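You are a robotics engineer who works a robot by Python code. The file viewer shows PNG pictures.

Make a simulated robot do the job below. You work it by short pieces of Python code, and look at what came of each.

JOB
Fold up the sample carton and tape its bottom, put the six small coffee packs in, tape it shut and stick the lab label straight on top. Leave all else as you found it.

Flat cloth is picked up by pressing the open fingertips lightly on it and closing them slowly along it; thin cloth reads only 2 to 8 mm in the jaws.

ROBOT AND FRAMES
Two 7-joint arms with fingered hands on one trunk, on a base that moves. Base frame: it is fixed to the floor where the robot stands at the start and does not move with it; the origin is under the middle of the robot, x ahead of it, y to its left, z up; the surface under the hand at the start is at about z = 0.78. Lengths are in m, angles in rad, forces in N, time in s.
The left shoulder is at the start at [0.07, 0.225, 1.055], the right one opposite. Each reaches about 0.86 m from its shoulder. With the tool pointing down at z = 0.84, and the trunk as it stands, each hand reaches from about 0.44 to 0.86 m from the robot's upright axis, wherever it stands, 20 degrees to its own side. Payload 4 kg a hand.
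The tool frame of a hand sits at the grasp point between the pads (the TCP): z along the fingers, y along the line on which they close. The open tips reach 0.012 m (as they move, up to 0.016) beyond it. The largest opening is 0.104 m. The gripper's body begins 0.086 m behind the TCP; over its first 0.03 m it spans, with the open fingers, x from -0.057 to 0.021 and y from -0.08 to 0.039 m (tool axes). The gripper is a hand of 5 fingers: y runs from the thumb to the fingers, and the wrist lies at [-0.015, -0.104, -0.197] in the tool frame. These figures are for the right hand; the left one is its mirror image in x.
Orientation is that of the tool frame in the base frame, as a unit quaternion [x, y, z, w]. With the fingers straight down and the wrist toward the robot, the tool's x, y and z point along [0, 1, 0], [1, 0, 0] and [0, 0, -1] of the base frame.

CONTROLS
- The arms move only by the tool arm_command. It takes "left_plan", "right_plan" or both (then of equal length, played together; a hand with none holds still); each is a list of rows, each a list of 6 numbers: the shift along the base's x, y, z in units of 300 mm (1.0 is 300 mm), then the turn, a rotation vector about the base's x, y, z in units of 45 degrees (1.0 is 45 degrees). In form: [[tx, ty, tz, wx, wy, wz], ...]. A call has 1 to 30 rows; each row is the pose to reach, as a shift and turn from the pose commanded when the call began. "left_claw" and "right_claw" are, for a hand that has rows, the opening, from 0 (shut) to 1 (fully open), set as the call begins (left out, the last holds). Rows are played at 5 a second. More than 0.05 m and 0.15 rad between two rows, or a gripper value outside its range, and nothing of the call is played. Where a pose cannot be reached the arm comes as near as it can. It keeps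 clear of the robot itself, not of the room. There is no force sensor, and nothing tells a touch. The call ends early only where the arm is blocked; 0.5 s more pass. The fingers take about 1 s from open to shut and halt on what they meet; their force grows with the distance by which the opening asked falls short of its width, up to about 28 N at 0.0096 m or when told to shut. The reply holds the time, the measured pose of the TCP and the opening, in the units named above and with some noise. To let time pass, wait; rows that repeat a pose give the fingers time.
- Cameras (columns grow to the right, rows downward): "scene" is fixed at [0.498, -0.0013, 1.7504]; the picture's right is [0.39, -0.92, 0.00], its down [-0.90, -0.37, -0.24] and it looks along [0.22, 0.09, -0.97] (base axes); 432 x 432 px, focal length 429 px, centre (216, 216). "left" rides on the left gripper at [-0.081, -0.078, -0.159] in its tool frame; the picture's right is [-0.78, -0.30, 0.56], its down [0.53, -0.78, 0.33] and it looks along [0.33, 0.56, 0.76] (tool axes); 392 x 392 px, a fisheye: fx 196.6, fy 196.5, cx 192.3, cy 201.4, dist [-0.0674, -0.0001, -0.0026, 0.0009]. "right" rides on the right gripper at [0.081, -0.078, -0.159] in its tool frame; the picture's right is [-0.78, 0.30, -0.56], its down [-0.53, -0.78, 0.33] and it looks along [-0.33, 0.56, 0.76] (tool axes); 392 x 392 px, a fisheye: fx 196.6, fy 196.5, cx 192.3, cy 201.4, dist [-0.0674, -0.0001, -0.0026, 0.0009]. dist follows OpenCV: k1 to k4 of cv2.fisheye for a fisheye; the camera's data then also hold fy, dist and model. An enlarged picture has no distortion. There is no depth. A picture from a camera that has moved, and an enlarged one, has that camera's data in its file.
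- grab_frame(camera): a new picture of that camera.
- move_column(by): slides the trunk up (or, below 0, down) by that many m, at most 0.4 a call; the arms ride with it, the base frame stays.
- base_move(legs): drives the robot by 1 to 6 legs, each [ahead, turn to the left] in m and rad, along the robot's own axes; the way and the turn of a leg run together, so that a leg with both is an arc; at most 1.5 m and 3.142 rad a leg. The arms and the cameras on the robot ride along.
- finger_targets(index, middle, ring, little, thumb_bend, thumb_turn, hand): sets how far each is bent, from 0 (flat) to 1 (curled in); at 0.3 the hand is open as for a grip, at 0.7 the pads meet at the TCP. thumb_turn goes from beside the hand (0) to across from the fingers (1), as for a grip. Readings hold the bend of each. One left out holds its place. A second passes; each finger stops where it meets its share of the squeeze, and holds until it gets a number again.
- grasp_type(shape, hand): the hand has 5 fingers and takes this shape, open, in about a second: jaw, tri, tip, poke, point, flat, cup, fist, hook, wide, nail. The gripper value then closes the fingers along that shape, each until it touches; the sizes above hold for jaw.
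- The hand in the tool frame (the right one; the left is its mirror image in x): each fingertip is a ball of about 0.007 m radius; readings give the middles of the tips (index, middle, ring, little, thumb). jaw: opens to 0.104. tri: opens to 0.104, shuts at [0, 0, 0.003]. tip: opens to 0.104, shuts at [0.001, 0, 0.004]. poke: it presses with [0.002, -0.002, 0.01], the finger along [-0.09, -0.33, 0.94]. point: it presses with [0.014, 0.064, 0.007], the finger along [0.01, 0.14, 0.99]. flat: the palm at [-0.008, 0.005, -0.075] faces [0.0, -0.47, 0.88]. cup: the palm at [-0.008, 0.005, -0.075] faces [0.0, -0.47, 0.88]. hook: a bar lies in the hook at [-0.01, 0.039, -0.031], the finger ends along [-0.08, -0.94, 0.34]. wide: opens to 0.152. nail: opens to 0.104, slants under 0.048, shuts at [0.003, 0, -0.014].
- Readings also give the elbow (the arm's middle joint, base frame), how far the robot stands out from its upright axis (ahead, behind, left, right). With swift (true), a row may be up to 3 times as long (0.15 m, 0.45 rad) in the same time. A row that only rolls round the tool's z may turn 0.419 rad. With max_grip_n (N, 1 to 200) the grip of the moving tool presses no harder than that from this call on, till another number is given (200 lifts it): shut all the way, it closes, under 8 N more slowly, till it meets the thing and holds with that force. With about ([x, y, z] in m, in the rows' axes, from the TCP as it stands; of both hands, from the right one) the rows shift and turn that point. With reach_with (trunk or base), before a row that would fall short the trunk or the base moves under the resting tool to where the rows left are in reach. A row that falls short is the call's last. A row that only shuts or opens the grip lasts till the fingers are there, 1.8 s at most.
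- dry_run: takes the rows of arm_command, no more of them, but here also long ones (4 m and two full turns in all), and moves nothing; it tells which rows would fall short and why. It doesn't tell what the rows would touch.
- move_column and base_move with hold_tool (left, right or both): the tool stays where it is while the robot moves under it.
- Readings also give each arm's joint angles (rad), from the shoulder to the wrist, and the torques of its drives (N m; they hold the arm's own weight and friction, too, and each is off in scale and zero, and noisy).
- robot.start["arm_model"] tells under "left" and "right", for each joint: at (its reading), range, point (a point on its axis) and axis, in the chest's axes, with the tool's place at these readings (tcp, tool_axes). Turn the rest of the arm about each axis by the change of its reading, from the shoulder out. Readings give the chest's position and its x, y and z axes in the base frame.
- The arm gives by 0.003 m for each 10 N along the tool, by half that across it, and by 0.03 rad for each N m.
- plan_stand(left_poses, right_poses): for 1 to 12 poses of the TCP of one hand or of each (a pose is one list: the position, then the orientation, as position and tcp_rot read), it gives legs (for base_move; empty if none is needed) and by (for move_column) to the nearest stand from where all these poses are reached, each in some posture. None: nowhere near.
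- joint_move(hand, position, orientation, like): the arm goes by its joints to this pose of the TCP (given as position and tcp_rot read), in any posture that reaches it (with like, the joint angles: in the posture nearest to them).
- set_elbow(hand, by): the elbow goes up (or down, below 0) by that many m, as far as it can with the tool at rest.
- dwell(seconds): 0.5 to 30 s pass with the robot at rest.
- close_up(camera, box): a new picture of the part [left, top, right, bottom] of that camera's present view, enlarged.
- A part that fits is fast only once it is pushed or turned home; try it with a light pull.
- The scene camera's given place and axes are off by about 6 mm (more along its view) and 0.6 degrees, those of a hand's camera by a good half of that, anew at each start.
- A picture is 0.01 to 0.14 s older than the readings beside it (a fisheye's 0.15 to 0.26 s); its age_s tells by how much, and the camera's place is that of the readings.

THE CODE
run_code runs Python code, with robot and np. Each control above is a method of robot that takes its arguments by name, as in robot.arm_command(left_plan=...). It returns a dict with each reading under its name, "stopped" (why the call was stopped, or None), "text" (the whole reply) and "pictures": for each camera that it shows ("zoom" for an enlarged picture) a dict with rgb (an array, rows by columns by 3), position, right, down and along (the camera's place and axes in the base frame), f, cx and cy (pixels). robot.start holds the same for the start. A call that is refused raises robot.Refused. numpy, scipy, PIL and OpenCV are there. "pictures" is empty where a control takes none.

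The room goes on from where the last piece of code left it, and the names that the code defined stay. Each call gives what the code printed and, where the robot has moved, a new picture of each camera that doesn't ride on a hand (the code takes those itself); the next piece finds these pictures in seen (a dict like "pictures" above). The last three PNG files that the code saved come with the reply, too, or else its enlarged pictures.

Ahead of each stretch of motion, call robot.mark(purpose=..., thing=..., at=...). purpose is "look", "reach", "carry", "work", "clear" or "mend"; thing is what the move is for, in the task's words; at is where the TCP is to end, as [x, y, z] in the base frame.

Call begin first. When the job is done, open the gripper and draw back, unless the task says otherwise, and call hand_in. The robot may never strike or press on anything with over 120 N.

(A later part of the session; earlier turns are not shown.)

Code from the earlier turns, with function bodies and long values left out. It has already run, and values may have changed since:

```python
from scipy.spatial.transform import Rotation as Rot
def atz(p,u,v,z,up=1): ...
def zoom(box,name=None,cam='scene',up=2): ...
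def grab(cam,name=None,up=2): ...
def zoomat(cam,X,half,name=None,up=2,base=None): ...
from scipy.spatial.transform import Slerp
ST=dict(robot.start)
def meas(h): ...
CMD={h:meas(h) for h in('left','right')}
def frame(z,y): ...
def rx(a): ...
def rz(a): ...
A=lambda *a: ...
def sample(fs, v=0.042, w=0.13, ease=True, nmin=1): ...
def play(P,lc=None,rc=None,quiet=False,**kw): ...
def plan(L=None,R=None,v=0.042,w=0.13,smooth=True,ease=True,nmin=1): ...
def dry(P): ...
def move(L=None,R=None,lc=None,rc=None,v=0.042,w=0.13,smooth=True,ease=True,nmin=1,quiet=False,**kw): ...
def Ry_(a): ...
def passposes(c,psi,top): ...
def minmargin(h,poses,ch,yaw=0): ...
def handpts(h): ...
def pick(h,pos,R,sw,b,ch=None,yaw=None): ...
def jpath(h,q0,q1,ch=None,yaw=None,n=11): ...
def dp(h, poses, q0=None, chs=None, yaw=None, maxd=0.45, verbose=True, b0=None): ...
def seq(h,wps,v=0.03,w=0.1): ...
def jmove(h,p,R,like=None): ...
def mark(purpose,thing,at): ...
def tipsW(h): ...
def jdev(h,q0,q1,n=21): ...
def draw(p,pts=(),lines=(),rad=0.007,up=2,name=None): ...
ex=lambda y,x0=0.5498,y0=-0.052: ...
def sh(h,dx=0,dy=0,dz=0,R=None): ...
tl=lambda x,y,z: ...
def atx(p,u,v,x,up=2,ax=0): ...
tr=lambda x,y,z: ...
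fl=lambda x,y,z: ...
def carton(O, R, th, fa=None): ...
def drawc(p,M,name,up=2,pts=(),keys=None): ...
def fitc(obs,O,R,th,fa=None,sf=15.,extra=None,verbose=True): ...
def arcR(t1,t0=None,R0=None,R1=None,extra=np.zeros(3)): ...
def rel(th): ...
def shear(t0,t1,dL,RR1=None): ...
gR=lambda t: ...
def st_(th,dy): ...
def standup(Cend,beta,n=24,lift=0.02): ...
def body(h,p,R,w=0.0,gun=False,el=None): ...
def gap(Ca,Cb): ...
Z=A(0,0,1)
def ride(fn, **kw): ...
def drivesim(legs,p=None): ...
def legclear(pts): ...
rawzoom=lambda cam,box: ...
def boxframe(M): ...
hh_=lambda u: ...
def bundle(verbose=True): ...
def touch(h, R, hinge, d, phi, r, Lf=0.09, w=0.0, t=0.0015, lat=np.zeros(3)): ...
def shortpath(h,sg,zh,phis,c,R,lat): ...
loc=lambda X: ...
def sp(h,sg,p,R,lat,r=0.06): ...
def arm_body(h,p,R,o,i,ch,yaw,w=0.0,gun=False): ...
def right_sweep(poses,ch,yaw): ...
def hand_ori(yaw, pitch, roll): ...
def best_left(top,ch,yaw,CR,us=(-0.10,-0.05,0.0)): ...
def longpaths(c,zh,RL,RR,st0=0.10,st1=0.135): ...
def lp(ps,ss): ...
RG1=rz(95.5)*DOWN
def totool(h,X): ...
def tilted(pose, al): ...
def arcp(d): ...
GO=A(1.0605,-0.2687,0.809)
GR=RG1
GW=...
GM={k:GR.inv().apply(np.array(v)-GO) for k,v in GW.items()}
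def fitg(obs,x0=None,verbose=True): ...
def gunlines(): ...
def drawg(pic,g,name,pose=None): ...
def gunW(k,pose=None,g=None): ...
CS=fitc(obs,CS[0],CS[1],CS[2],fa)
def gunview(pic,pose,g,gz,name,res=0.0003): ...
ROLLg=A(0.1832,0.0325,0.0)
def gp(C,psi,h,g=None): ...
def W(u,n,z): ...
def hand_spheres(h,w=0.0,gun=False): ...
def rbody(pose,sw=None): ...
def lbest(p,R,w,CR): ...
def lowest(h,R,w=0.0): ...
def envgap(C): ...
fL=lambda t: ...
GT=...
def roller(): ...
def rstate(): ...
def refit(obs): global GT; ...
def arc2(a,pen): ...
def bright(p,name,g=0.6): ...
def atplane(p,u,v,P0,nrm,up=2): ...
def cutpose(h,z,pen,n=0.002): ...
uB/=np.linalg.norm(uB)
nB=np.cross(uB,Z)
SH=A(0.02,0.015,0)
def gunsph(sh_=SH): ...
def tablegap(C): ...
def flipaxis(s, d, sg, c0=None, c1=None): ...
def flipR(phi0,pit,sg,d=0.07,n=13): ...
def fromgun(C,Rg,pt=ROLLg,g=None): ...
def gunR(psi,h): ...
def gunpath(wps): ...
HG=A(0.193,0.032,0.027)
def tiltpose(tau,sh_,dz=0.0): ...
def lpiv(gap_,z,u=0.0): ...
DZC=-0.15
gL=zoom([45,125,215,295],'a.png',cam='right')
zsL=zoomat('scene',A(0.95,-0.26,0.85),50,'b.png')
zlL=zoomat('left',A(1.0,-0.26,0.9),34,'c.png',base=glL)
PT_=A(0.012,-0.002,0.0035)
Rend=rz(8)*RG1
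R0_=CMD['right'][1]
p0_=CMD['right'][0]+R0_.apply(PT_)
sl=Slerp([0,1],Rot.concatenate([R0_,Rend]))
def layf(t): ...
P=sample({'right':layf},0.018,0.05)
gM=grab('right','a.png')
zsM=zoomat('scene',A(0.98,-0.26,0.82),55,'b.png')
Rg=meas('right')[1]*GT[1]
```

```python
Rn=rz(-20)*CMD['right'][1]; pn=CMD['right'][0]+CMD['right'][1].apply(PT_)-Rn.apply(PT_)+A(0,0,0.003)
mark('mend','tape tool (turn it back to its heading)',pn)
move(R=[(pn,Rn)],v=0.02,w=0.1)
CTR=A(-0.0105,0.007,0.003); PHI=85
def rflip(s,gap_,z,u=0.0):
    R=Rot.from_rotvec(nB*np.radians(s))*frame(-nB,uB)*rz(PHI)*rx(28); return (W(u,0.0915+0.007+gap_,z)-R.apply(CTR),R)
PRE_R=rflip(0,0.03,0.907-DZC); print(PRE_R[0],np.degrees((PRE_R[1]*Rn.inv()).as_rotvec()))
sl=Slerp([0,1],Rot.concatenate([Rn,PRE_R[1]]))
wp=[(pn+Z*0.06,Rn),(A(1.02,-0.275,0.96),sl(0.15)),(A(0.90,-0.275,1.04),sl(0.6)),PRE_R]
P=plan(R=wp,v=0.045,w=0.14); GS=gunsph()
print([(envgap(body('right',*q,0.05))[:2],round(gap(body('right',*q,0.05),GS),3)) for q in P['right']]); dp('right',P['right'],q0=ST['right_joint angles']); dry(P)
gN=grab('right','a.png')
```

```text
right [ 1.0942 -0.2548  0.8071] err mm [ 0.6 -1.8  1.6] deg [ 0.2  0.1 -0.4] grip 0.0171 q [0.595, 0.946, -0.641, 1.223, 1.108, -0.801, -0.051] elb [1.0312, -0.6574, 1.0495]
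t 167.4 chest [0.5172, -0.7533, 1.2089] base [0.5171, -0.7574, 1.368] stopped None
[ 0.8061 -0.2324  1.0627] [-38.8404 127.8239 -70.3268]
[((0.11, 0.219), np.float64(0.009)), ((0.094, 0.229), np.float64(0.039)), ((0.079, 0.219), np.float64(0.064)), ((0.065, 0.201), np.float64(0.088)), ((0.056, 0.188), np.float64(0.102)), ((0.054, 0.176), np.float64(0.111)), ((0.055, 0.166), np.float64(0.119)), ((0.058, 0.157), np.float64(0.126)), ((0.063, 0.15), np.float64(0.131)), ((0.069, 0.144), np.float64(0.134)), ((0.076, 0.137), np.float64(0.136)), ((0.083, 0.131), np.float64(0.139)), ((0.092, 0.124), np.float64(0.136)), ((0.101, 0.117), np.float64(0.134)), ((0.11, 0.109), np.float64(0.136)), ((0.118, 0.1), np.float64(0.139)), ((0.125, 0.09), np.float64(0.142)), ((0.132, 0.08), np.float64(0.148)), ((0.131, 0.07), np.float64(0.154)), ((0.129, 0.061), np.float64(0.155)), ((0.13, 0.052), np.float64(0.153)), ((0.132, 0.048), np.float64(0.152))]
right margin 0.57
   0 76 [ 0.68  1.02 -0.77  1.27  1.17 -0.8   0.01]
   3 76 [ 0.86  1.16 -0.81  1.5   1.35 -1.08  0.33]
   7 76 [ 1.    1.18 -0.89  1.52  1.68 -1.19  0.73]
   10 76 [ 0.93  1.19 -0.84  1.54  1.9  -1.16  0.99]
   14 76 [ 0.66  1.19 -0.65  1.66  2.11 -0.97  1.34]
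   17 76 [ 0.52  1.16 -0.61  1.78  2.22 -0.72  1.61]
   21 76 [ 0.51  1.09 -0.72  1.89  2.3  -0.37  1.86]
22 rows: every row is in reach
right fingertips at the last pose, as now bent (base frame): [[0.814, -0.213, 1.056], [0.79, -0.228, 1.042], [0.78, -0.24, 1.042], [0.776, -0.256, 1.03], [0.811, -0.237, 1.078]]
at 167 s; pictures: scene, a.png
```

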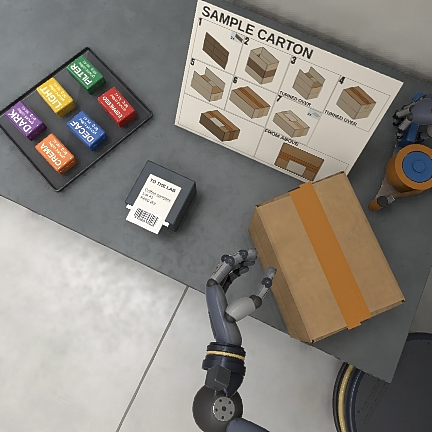

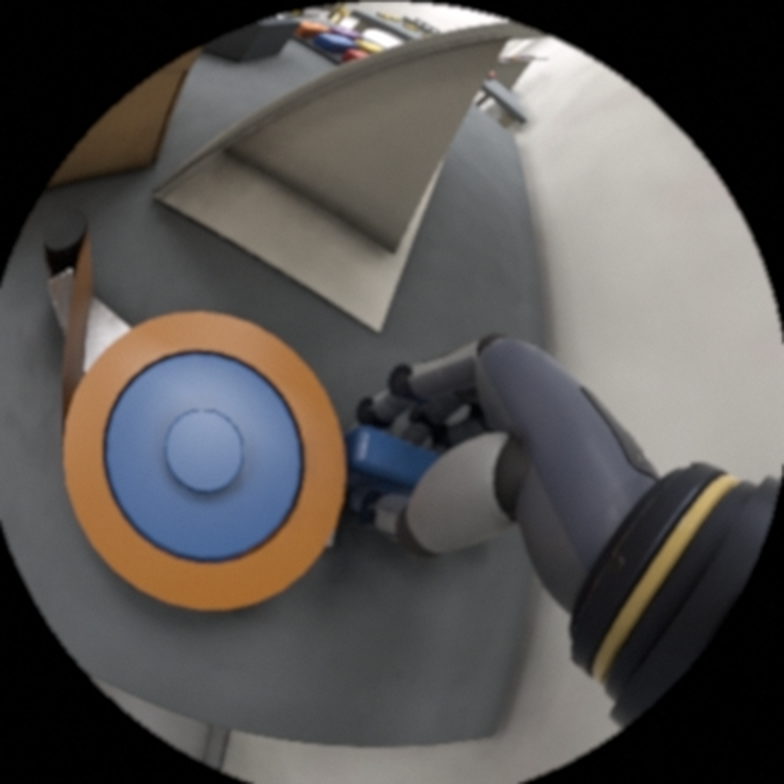

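```python
mark('clear','tape tool',pn+Z*0.06)
play({'right':[CMD['right']]*3+P['right'][:3]},rc=0.55,quiet=True)
mark('reach','carton (to turn it over)',PRE_R[0]+Z*DZC)
play({'right':P['right'][3:]},rc=0.0)
gO=grab('right','a.png'); zsO=zoomat('scene',A(0.98,-0.26,0.82),55,'b.png'); glO=grab('left')
zpk=zoomat('left',A(0.84,0.53,0.8),48,'c.png',base=glO); zlab=zoomat('left',A(0.70,0.22,0.85),36,base=glO)
print(ST['right_bend'],ST['right_fingertips'],ST['left_fingertips'])
```

```text
right [ 0.8076 -0.2338  1.0652] err mm [ 1.5 -1.4  2.5] deg [ 0.  -0.1 -0.3] grip 0.0 q [0.291, 0.887, -0.34, 1.897, 1.871, -0.599, 2.147] elb [1.011, -0.7085, 1.0096]
t 175.2 chest [0.517, -0.7543, 1.2074] base [0.5171, -0.7574, 1.368] stopped None
[0.7, 0.72, 0.71, 0.71, 0.75, 1.0] [[0.0063, 0.0043, 0.0041], [-0.0122, 0.001, 0.0022], [-0.0274, 0.0038, 0.0002], [-0.0427, 0.0065, -0.0127], [-0.0019, 0.0008, -0.0003]] [[-0.0064, 0.0195, 0.0043], [0.0106, 0.0201, 0.0034], [0.0279, 0.0201, 0.0], [0.0426, 0.0225, -0.0122], [-0.001, -0.0207, 0.0033]]
at 175 s; pictures: scene, a.png, b.png, c.png
```

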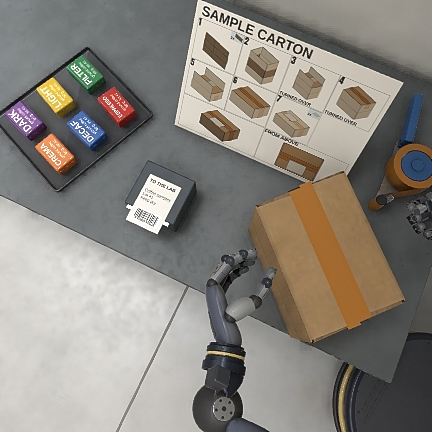

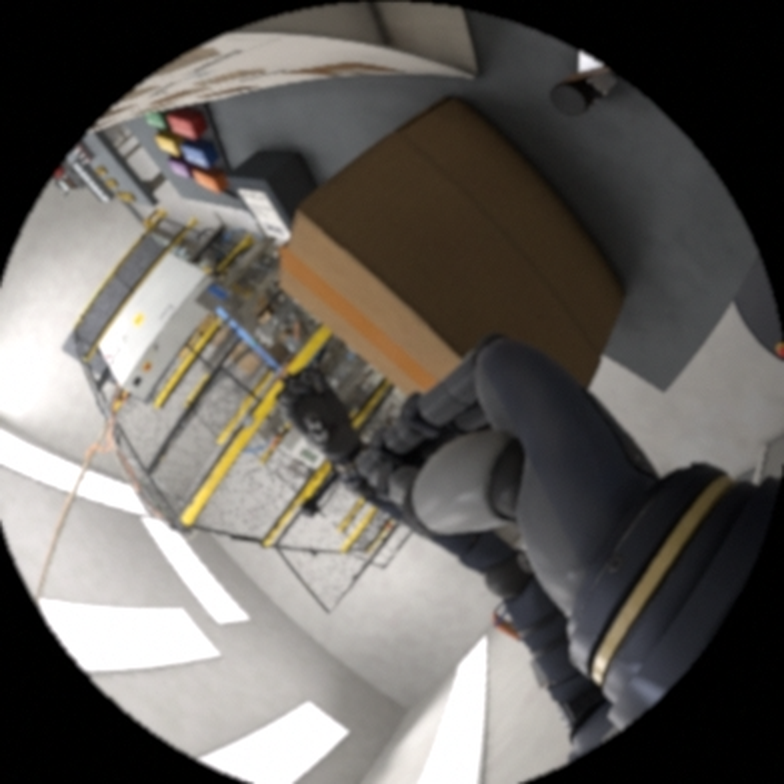

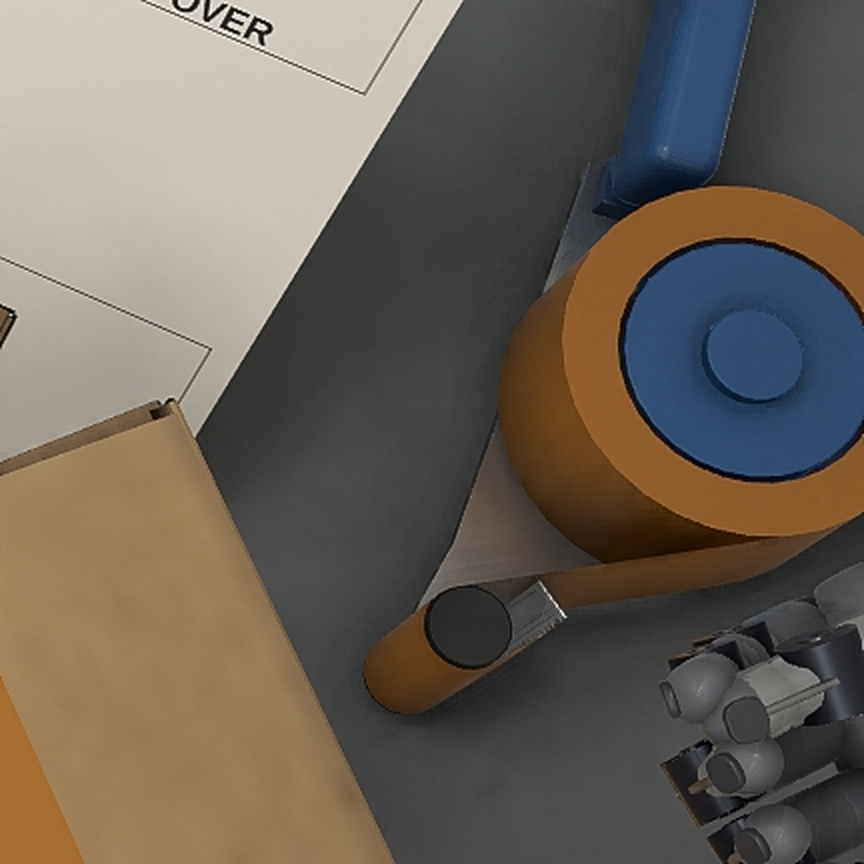

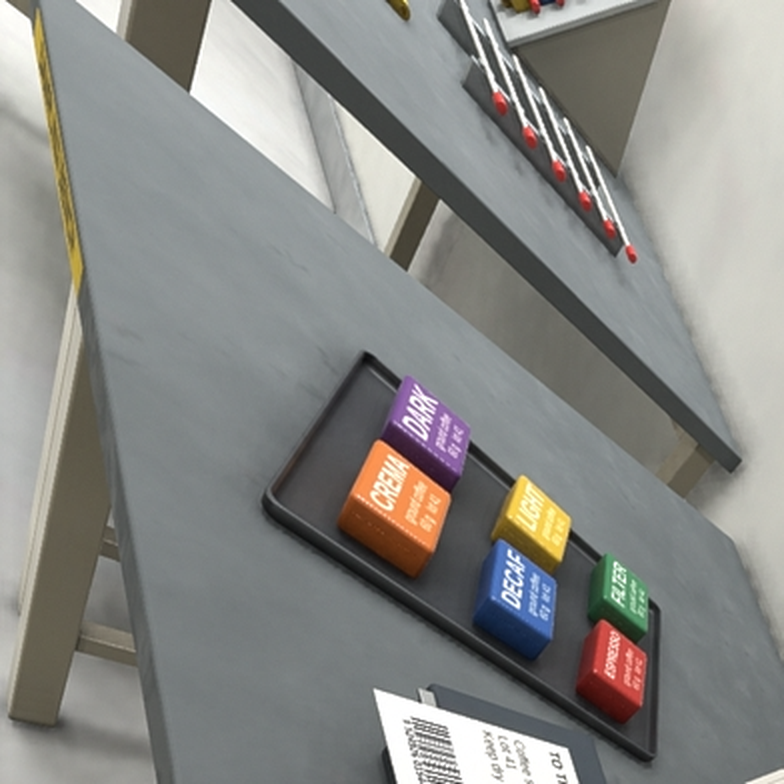

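```python
a_=atz(zsO,468,626,0.8345,2); b_=atz(zsO,755,353,0.8367,2); print('roller',a_,'hub',b_)
def gunframe(roll,hub):
    d=(roll-hub)[:2]; d0=(np.array(GW['roll'])-np.array(GW['hub']))[:2]; ang=np.degrees(np.arctan2(d[1],d[0])-np.arctan2(d0[1],d0[0]))
    Rg=rz(ang)*GR; o=(roll+hub)/2-Rg.apply((GM['roll']+GM['hub'])/2); o[2]=GO[2]; return o,Rg,ang
GO2,GR2,ang=gunframe(a_,b_); print(GO2,ang)
GS=gunsph(GO2-GO)
DAX=0.074
nt=A(-0.10,np.sin(np.radians(26)),np.cos(np.radians(26))); nt/=np.linalg.norm(nt)
Rt=frame(nt,A(0,1,0)).inv(); CTR=A(-0.0105,0.004,0.002)
def rflip(s,gap_,z,u=0.0):
    R=Rot.from_rotvec(nB*np.radians(s))*frame(-nB,uB)*rz(PHI)*Rt; return (W(u,0.0915+0.007+gap_,z)-R.apply(CTR),R)
THL=A(-0.001,-0.0207,0.0033)
SS=np.linspace(0,180,181); ZC=np.array([flipaxis(s,DAX,1) for s in SS])
from scipy.spatial import ConvexHull
def zflip(s):
    return np.interp(s,[0,8,25,45,70,100,130,155,172,180],[0.901,0.93,0.968,0.988,0.99,0.975,0.955,0.928,0.888,0.862])
print([(int(s),round(float(zflip(s)-z),3)) for s,z in zip(SS[::10],ZC[::10])])
for s in (0,10,30,90,150,170,180):
    q=rflip(s,0,zflip(s)); C=body('right',*q); Cl=body('left',*lpiv(0,zflip(s)),0.025)
    print(s,'R tab %.3f gun %.3f board %.3f | L tab %.3f'%(tablegap(C),gap(C,GS),envgap(C)[0],tablegap(Cl)))
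mark('reach','carton (to turn it over)',CMD['right'][0]+Z*DZC)
ride(robot.move_column,by=DZC-0.004)
print(loc(CMD['right'][0]),loc(CMD['left'][0]))
ch=np.array(ST['chest position'])
```

```text
roller [ 0.9    -0.2353  0.8345] hub [ 1.0099 -0.2858  0.8367]
[ 1.0852 -0.2522  0.809 ] -0.7902067286363782
[(0, 0.0), (10, 0.012), (20, 0.017), (30, 0.021), (40, 0.024), (50, 0.027), (60, 0.032), (70, 0.041), (80, 0.05), (90, 0.064), (100, 0.048), (110, 0.035), (120, 0.027), (130, 0.023), (140, 0.019), (150, 0.02), (160, 0.019), (170, 0.015), (180, 0.006)]
0 R tab 0.043 gun 0.042 board 0.109 | L tab 0.055
10 R tab 0.074 gun 0.053 board 0.114 | L tab 0.088
30 R tab 0.108 gun 0.081 board 0.116 | L tab 0.127
90 R tab 0.128 gun 0.093 board 0.105 | L tab 0.134
150 R tab 0.087 gun 0.050 board 0.109 | L tab 0.087
170 R tab 0.054 gun 0.022 board 0.111 | L tab 0.046
180 R tab 0.028 gun 0.004 board 0.109 | L tab 0.016
left [ 0.6236 -0.0314  0.9011] err mm [0. 0. 0.] deg [0. 0. 0.] grip 0.024 q [1.094, 0.318, -0.773, 0.759, 2.107, -0.918, 0.316] elb [0.2806, -0.3386, 0.923]
right [ 0.8081 -0.2345  0.912 ] err mm [0. 0. 0.] deg [0. 0. 0.] grip 0.0 q [0.297, 0.892, -0.347, 1.894, 1.88, -0.595, 2.142] elb [1.0147, -0.7055, 0.857]
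t 177.5 chest [0.5179, -0.7537, 1.054] base [0.5171, -0.7574, 1.368] stopped None
[0.01  0.137 0.912] [ 0.015 -0.137  0.901]
at 178 s; pictures: scene
```

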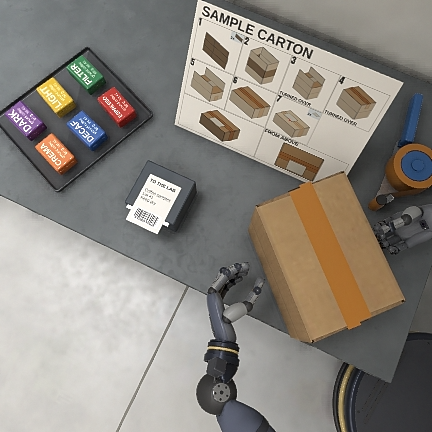

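```python
for ph in (75,85,95):
    PHI=ph; print(ph,[(du,dn,round(gap(body('right',rflip(180,0,0.856,du)[0]+nB*dn,rflip(180,0,0.856)[1]),GS),3)) for du,dn in((0,0),(-0.01,0),(0,-0.015),(-0.01,-0.015))],round(tablegap(body('right',*rflip(180,0,0.856))),3))
PHI=85; OV=0.0055
mark('reach','carton (to turn it over)',rflip(0,-OV,0.901)[0])
P=plan(L=[lpiv(0.008,0.901),lpiv(-OV,0.901)],R=[rflip(0,0.008,0.901),rflip(0,-OV,0.901)],v=0.011); play(P)
print('L',[loc(x).tolist() for x in tipsW('left')]); print('R',[loc(x).tolist() for x in tipsW('right')]); print(ST['right_bend'],ST['left_bend'])
for h in('left','right'): print(h,'err n',(meas(h)[0]-CMD[h][0])@nB)
gP=grab('right','a.png'); glP=grab('left','b.png')
def flipf(h):
    def f(t):
        s=180*t; k=np.clip((t-0.3)/0.5,0,1); du=-0.012*k; dn=-0.004*k
        q=rflip(s,-OV,zflip(s),du) if h=='right' else lpiv(-OV,zflip(s),du); return q[0]+nB*dn,q[1]
    return f
PF=sample({'left':flipf('left'),'right':flipf('right')},0.018,0.11); dry(PF); dp('right',PF['right'],q0=ST['right_joint angles']);
```

```text
75 [(0, 0, np.float64(0.003)), (-0.01, 0, np.float64(0.012)), (0, -0.015, np.float64(0.001)), (-0.01, -0.015, np.float64(0.01))] 0.027
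85 [(0, 0, np.float64(0.002)), (-0.01, 0, np.float64(0.011)), (0, -0.015, np.float64(0.0)), (-0.01, -0.015, np.float64(0.009))] 0.022
95 [(0, 0, np.float64(0.002)), (-0.01, 0, np.float64(0.011)), (0, -0.015, np.float64(0.0)), (-0.01, -0.015, np.float64(0.01))] 0.018
left [ 0.6425 -0.049   0.8961] err mm [-4.8  4.8 -0.3] deg [-0.3 -0.   0.6] grip 0.0252 q [1.04, 0.337, -0.792, 0.897, 2.066, -0.829, 0.393] elb [0.276, -0.3471, 0.903]
right [ 0.7832 -0.2075  0.9011] err mm [ 2.4 -1.9 -3. ] deg [-0.3  0.1 -0. ] grip 0.0 q [0.415, 0.878, -0.536, 1.92, 1.534, -0.449, 2.546] elb [1.0141, -0.6828, 0.8585]
t 179.2 chest [0.518, -0.7533, 1.054] base [0.5171, -0.7574, 1.368] stopped None
L [[0.037, -0.115, 0.898], [0.034, -0.116, 0.882], [0.029, -0.119, 0.865], [0.023, -0.131, 0.851], [0.008, -0.107, 0.899]]
R [[0.017, 0.098, 0.902], [-0.001, 0.097, 0.901], [-0.017, 0.096, 0.897], [-0.032, 0.105, 0.888], [0.009, 0.1, 0.9]]
[0.71, 0.72, 0.71, 0.71, 0.75, 1.0] [0.6, 0.6, 0.61, 0.61, 0.62, 1.0]
left err n -0.006831778019964031
right err n 0.0030014425623702216
31 rows: every row is in reach
left fingertips at the last pose, as now bent (base frame): [[0.648, -0.042, 0.858], [0.645, -0.044, 0.841], [0.639, -0.045, 0.825], [0.626, -0.041, 0.811], [0.632, -0.069, 0.859]]
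right fingertips at the last pose, as now bent (base frame): [[0.748, -0.227, 0.857], [0.76, -0.213, 0.857], [0.771, -0.202, 0.862], [0.789, -0.198, 0.87], [0.755, -0.223, 0.858]]
right margin 0.46
   0 52 [ 0.35  0.78 -0.39  1.94  1.43 -0.57  2.54]
   5 52 [ 0.45  0.81 -0.38  2.    1.29 -0.54  2.28]
   10 64 [ 0.59  0.96 -0.61  1.97  1.32 -0.25  1.83]
   15 84 [ 1.    1.12 -1.2   1.92  1.22  0.17  1.55]
   20 84 [ 0.96  1.09 -1.19  1.86  0.81  0.31  1.4 ]
   25 84 [ 0.92  1.06 -1.19  1.78  0.52  0.45  1.11]
   30 84 [ 0.82  1.   -1.18  1.67  0.32  0.58  0.79]
at 179 s; pictures: scene, a.png, b.png
```

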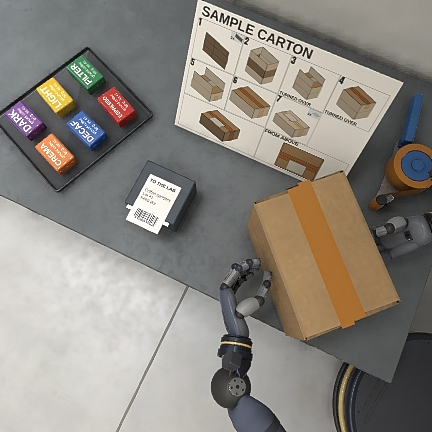

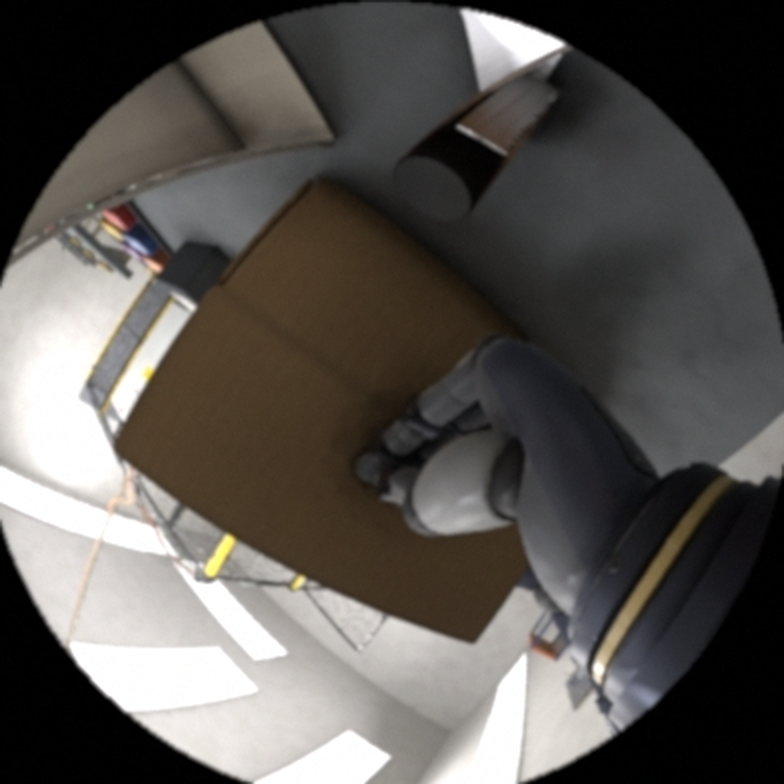

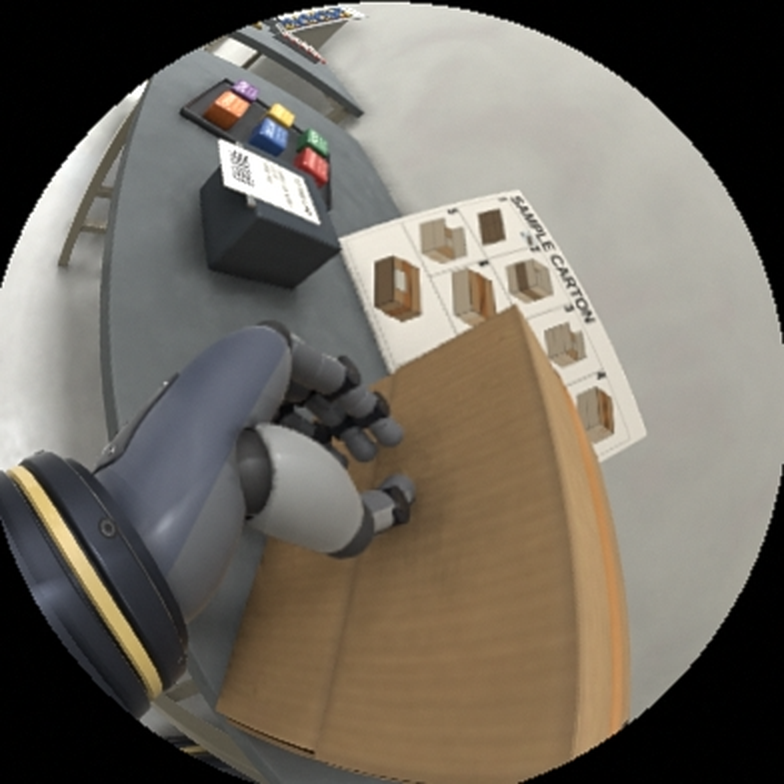

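```python
print(ST['left_fingertips'],ST['right_fingertips'])
z1=zoom([170,200,240,290],'a.png',cam='left'); z2=zoomat('scene',W(0,-0.11,0.9),24,'b.png'); z3=zoom([165,205,225,265],cam='right'); bright(z3,'c.png',0.5)
```

```text
[[-0.0064, 0.0195, 0.0043], [0.0106, 0.0201, 0.0034], [0.0279, 0.0201, 0.0], [0.0426, 0.0225, -0.0122], [-0.0013, -0.0106, -0.0003]] [[0.0062, 0.0011, 0.0032], [-0.0122, 0.001, 0.0022], [-0.0274, 0.0038, 0.0002], [-0.0427, 0.0065, -0.0127], [-0.0019, 0.0008, -0.0003]]
at 179 s; pictures: a.png, b.png, c.png
```

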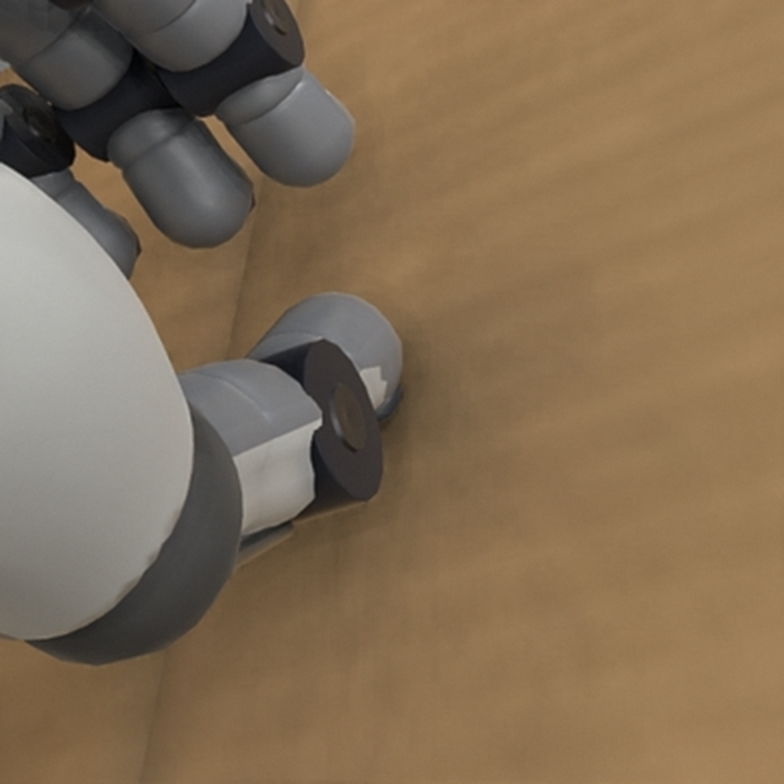

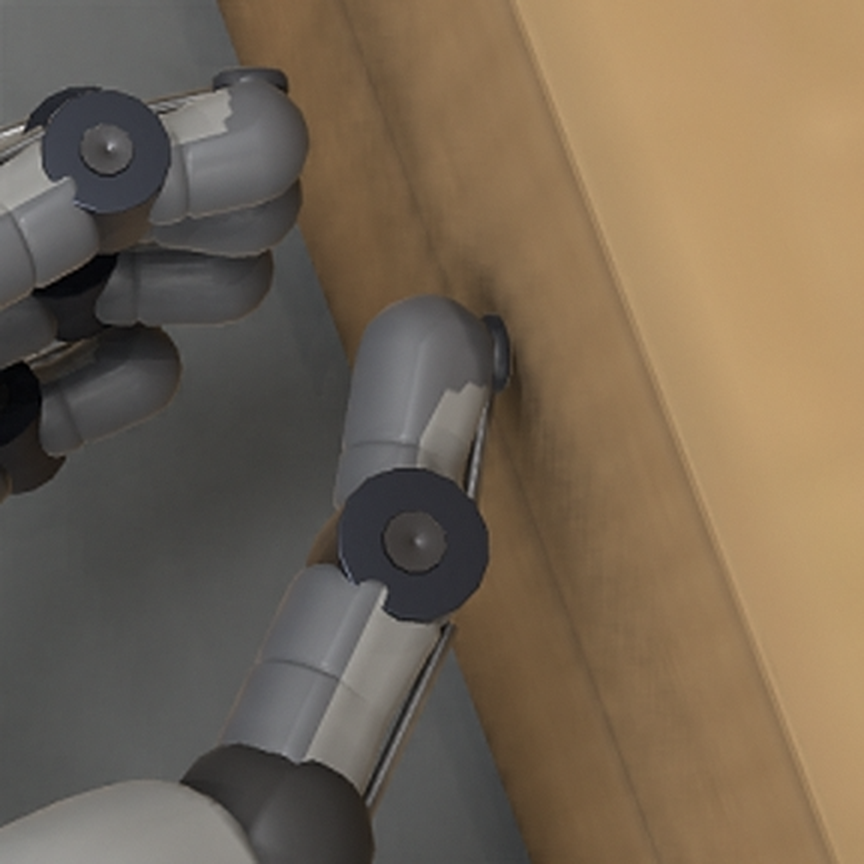

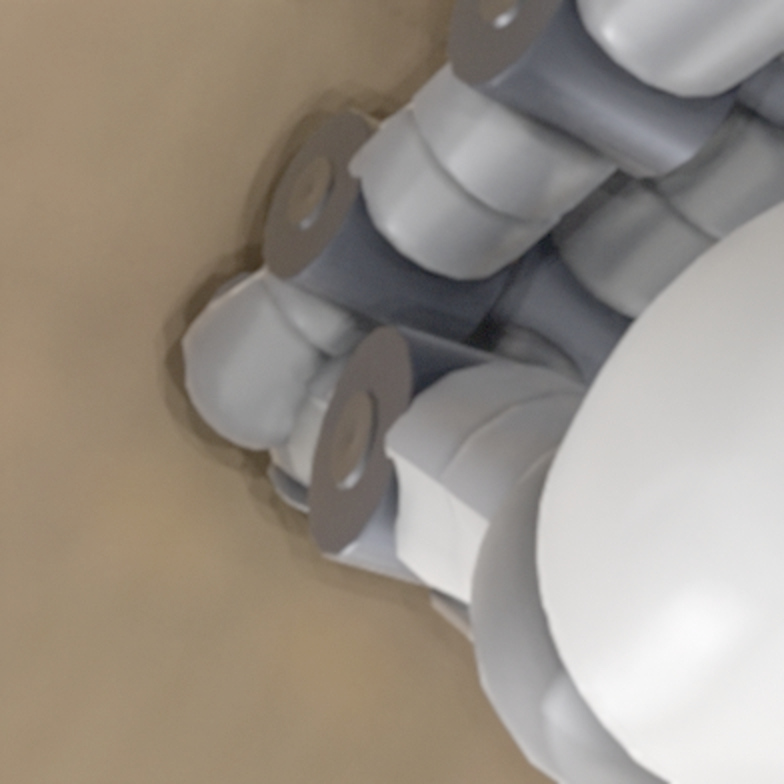

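```python
DL=uB*0.007-Z*0.002
def flipf(h,s0,s1):
    def f(t):
        s=s0+(s1-s0)*t; k=np.clip((s/180-0.3)/0.5,0,1); du=-0.012*k; dn=0.002*k
        if h=='right': q=rflip(s,-OV,zflip(s),du); return q[0]+nB*dn,q[1]
        q=lpiv(-OV,zflip(s),du); return q[0]+nB*dn+Rot.from_rotvec(nB*np.radians(s)).apply(DL)-DL,q[1]
    return f
mark('work','carton (turn it over)',flipf('right',0,180)(1)[0])
PF=sample({h:flipf(h,0,45) for h in('left','right')},0.014,0.11); play(PF)
print('L',[loc(x).tolist() for x in tipsW('left')]); print('R',[loc(x).tolist() for x in tipsW('right')])
gQ=grab('right','a.png'); glQ=grab('left','b.png')
```

```text
left [ 0.6373 -0.0472  0.986 ] err mm [-9.6  7.1 -2.9] deg [-0.4 -0.1  0.3] grip 0.0263 q [1.185, 0.403, -0.85, 1.0, 2.037, -0.834, 0.618] elb [0.2554, -0.3322, 0.9484]
right [ 0.7809 -0.2109  0.9938] err mm [ 3.8 -1.7 -3.5] deg [-0.3 -0.1 -0. ] grip 0.0 q [0.578, 0.958, -0.565, 1.995, 1.295, -0.353, 2.175] elb [1.037, -0.6665, 0.8937]
t 181.7 chest [0.5167, -0.7534, 1.0501] base [0.5171, -0.7574, 1.368] stopped None
L [[0.035, -0.12, 0.988], [0.031, -0.121, 0.971], [0.026, -0.124, 0.955], [0.02, -0.136, 0.941], [-0.003, -0.105, 0.991]]
R [[0.01, 0.099, 1.0], [-0.001, 0.099, 0.987], [-0.01, 0.098, 0.972], [-0.015, 0.106, 0.954], [0.006, 0.101, 0.992]]
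at 182 s; pictures: scene, a.png, b.png
```

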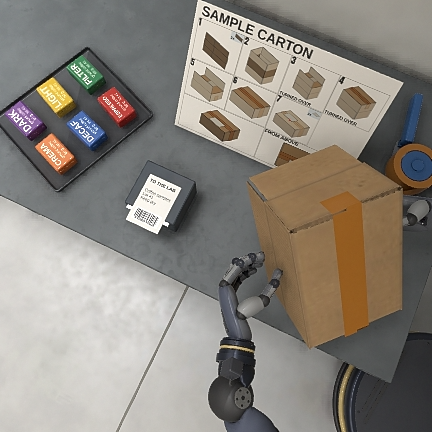

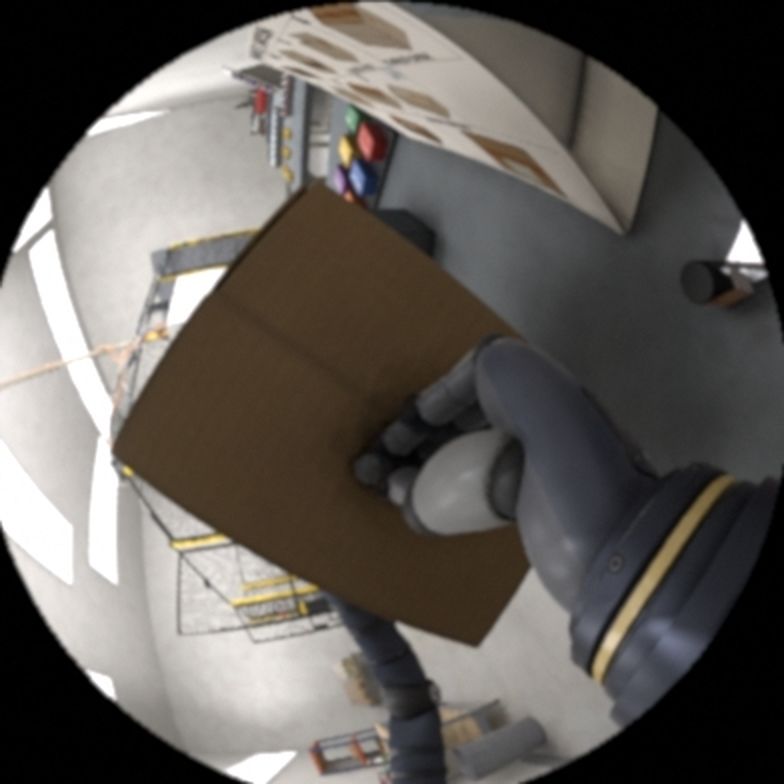

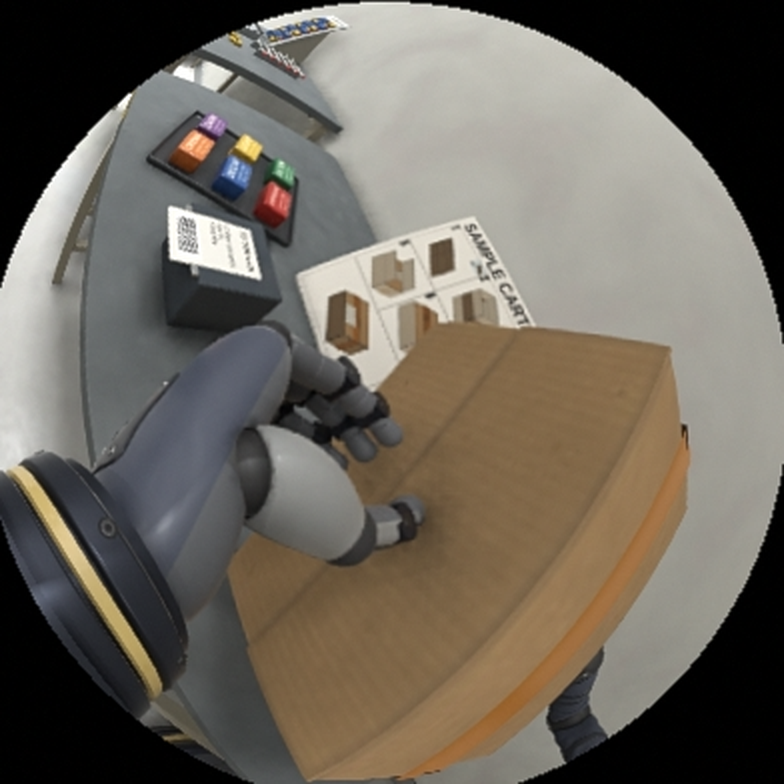

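```python
zt=zoom([235,130,415,310],'a.png'); print(ST['left_fingertips'],ST['left_bend'])
```

```text
[[-0.0064, 0.0195, 0.0043], [0.0106, 0.0201, 0.0034], [0.0279, 0.0201, 0.0], [0.0426, 0.0225, -0.0122], [-0.0008, -0.0208, 0.0034]] [0.6, 0.6, 0.61, 0.61, 0.6, 1.0]
at 182 s; pictures: a.png
```

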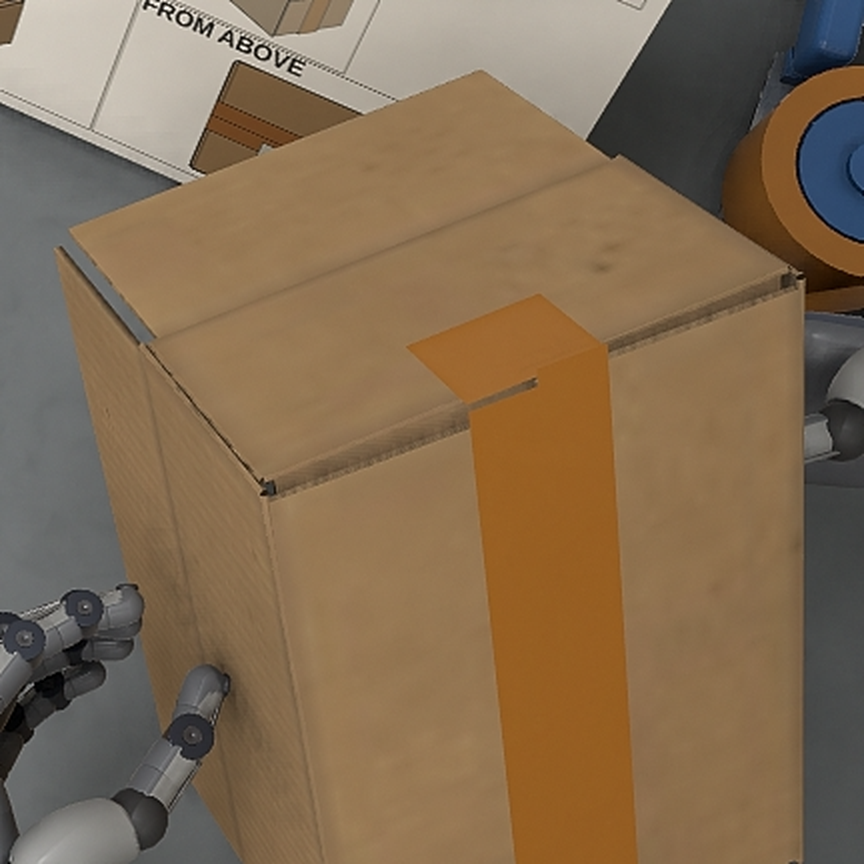

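```python
PF=sample({h:flipf(h,45,180) for h in('left','right')},0.018,0.12); r=dry(PF)
if 'every row' in r['text']:
    play(PF)
    print('L',[loc(x).tolist() for x in tipsW('left')]); print('R',[loc(x).tolist() for x in tipsW('right')])
    gR=grab('right','a.png'); glR=grab('left','b.png'); zsR=zoomat('scene',A(0.70,-0.15,0.93),110,'c.png')
```

```text
22 rows: every row is in reach
left fingertips at the last pose, as now bent (base frame): [[0.642, -0.056, 0.862], [0.639, -0.058, 0.845], [0.633, -0.059, 0.829], [0.62, -0.055, 0.815], [0.625, -0.093, 0.865]]
right fingertips at the last pose, as now bent (base frame): [[0.752, -0.231, 0.856], [0.764, -0.219, 0.857], [0.775, -0.207, 0.861], [0.793, -0.203, 0.87], [0.759, -0.227, 0.857]]
left [ 0.6219 -0.0678  0.8597] err mm [-7.9  5.3 -1.7] deg [-0.2  0.   0.1] grip 0.0256 q [0.937, 0.389, -0.775, 0.977, 2.087, -0.817, 0.34] elb [0.2505, -0.3653, 0.8856]
right [ 0.7624 -0.2315  0.8574] err mm [ 3.5 -2.5 -1.5] deg [-0.2  0.4 -0.5] grip 0.0 q [0.258, 0.391, -0.04, 1.676, 1.981, -0.953, -1.323] elb [0.8945, -0.6601, 0.7638]
t 186.7 chest [0.5166, -0.7534, 1.0546] base [0.5171, -0.7574, 1.368] stopped None
L [[0.009, -0.116, 0.862], [0.006, -0.117, 0.845], [0.001, -0.12, 0.829], [-0.005, -0.132, 0.815], [-0.026, -0.101, 0.863]]
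R [[-0.028, 0.102, 0.856], [-0.011, 0.101, 0.857], [0.006, 0.1, 0.862], [0.022, 0.108, 0.87], [-0.019, 0.104, 0.858]]
at 187 s; pictures: scene, a.png, b.png, c.png
```

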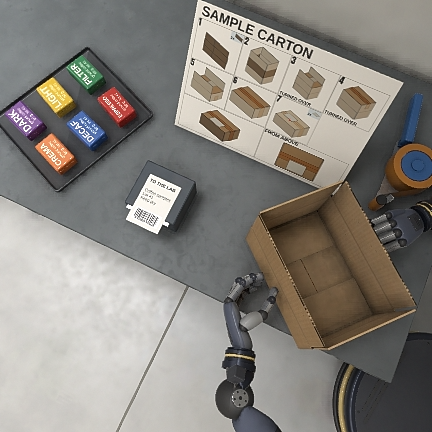

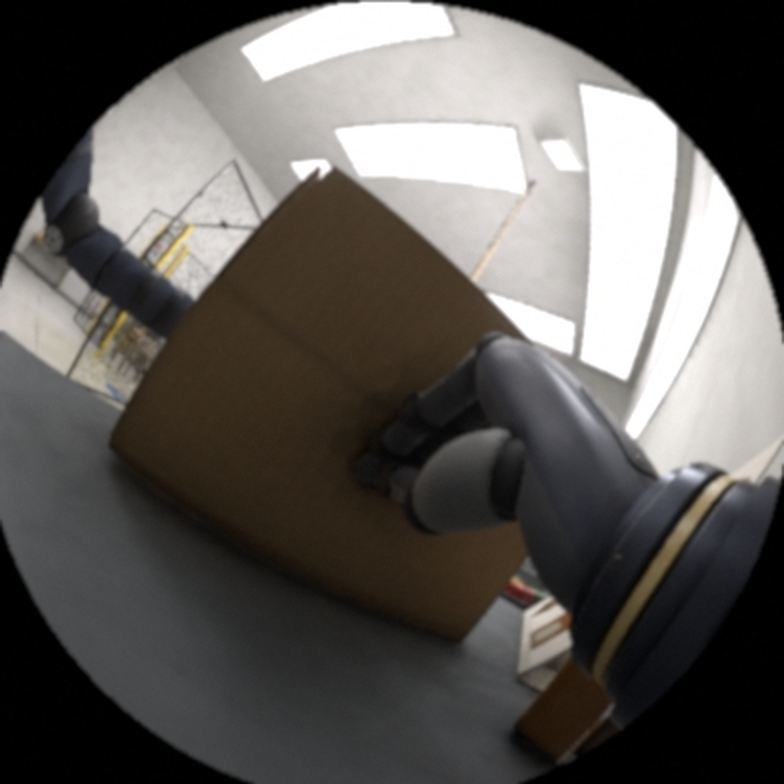

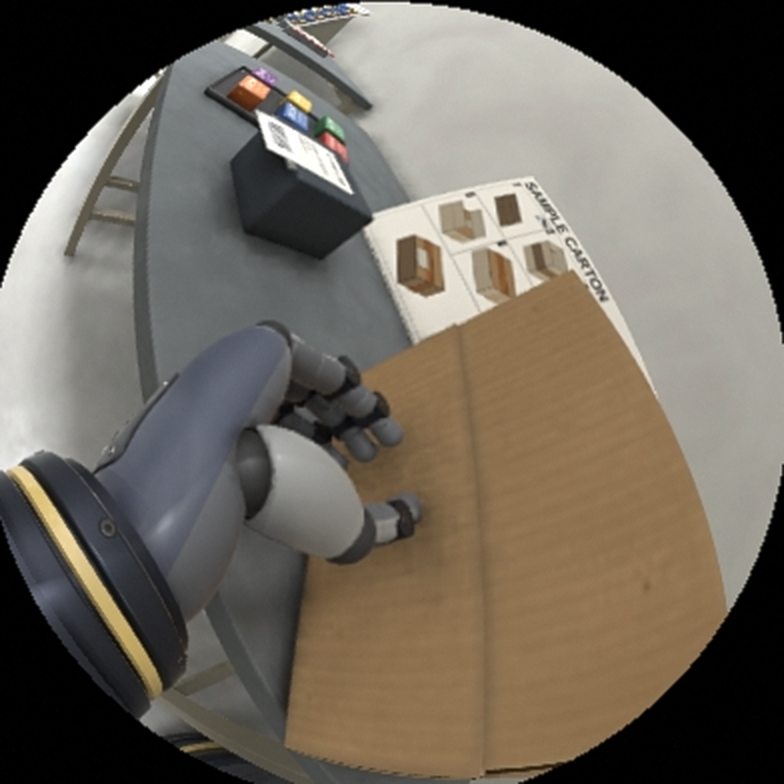

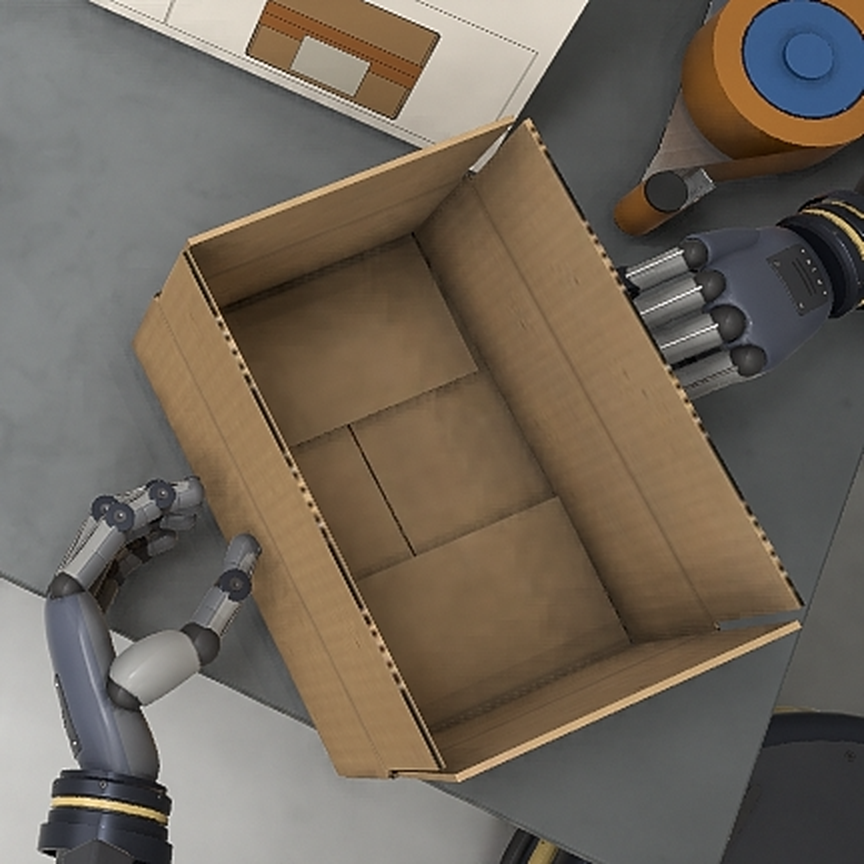

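```python
obs=[(zsR,157,296,2,'BL',1),(zsR,471,174,2,'TL',0),(zsR,718,627,2,'TL',1),(zsR,392,775,2,'BL',0),(zsR,186,250,2,'BLn',2),(zsR,441,768,2,'BLn',3),(zsR,528,121,2,'TLn',3),(zsR,801,607,2,'TLn',2),
(zsR,190,243,2,'TSn',3),(zsR,513,118,2,'TSn',2),(zsR,459,779,2,'BSn',2),(zsR,797,624,2,'BSn',3),(zsR,134,345,2,'BL',2),(zsR,339,775,2,'BL',3),
(gR,110,446,2,'TL',2),(gR,461,641,2,'TL',3),(gR,332,168,2,'TLn',2),(gR,221,284,2,'TL',1),(glR,572,270,2,'BLn',2),(glR,459,324,2,'BL',1),(glR,287,746,2,'BL',3),(glR,487,773,2,'BL',0)]
fa={k:0. for k in CS[3]}
CS=fitc(obs,W(-0.012,-0.088,0.837),rz(3)*CS[1],88,fa); MC=carton(*CS)
for k in('BL','TL'): print(k,[loc(x).tolist() for x in MC[k]])
drawc(zsR,MC,'a.png',keys=['BL','TL','TS','BS','BLn','TLn','TSn','BSn'])
```

```text
O [ 0.6252 -0.0891  0.8468] euler zyx [ 157.5   85.9 -159.6] theta 88.4 {'BLn': -1.1, 'TSn': 0.3, 'TLn': 0.2, 'BSn': -2.1, 'BLf': 0.0, 'TSf': 0.0, 'TLf': 0.0, 'BSf': 0.0}
res mm [1.3, 3.5, 2.6, 0.5, 0.9, 1.1, 2.5, 0.2, 0.3, 0.7, 1.1, 0.8, 1.3, 1.8, 0.8, 0.7, 0.6, 2.5, 1.4, 1.1, 0.9, 0.8]
BL [[-0.152, -0.082, 0.901], [0.108, -0.099, 0.894], [0.105, -0.106, 0.793], [-0.155, -0.088, 0.799]]
TL [[0.115, 0.08, 0.882], [-0.145, 0.098, 0.889], [-0.148, 0.091, 0.787], [0.112, 0.073, 0.781]]
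at 187 s; pictures: a.png
```

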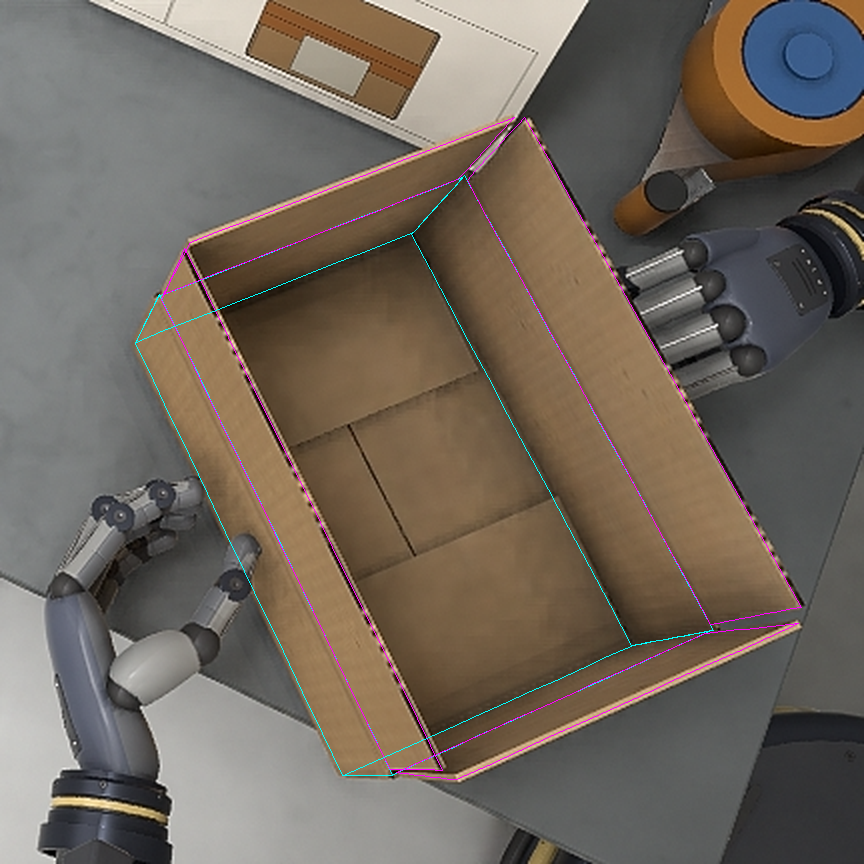

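```python
dR=uB*0.002+nB*0.005-Z*0.002; dL=uB*0.014+nB*0.005-Z*0.0145
mark('carry','carton (set it down on its bottom)',CMD['right'][0]+dR)
Rr=rz(-3)*Rot.from_rotvec(uB*np.radians(-3.5))*CMD['right'][1]
move(L=[(CMD['left'][0]+dL,CMD['left'][1])],R=[(CMD['right'][0]+dR,Rr)],v=0.006)
mark('clear','carton',CMD['right'][0]+nB*0.025)
move(L=[(CMD['left'][0]-nB*0.03+Z*0.004,CMD['left'][1])],R=[(CMD['right'][0]+nB*0.022+Z*0.004-uB*0.003,Rr)],v=0.011)
gS=grab('right','a.png'); glS=grab('left','b.png'); zsS=zoomat('scene',A(0.70,-0.15,0.93),110,'c.png')
```

```text
left [ 0.6361 -0.0618  0.8466] err mm [-7.3  5.4 -0.3] deg [-0.2 -0.1  0.3] grip 0.027 q [0.948, 0.326, -0.761, 0.881, 2.089, -0.831, 0.279] elb [0.274, -0.3595, 0.8838]
right [ 0.7659 -0.2329  0.8563] err mm [ 2.1 -1.6 -0.6] deg [-0.1  0.4 -0.5] grip 0.0 q [0.234, 0.435, -0.056, 1.745, 1.902, -0.874, -1.23] elb [0.9037, -0.6721, 0.7675]
t 188.1 chest [0.5164, -0.7538, 1.0546] base [0.5171, -0.7574, 1.368] stopped None
left [ 0.6242 -0.045   0.8508] err mm [ 1.4  0.3 -0.1] deg [-0.2  0.1 -0. ] grip 0.024 q [0.997, 0.304, -0.731, 0.759, 2.105, -0.909, 0.222] elb [0.2854, -0.3525, 0.894]
right [ 0.775  -0.2503  0.8599] err mm [-1.7 -0.9 -1. ] deg [ 0.1  0.5 -0.3] grip 0.0 q [0.192, 0.461, -0.017, 1.785, 1.927, -0.892, -1.22] elb [0.9106, -0.6878, 0.7669]
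t 189.6 chest [0.5164, -0.7537, 1.0546] base [0.5171, -0.7574, 1.368] stopped None
at 190 s; pictures: scene, a.png, b.png, c.png
```

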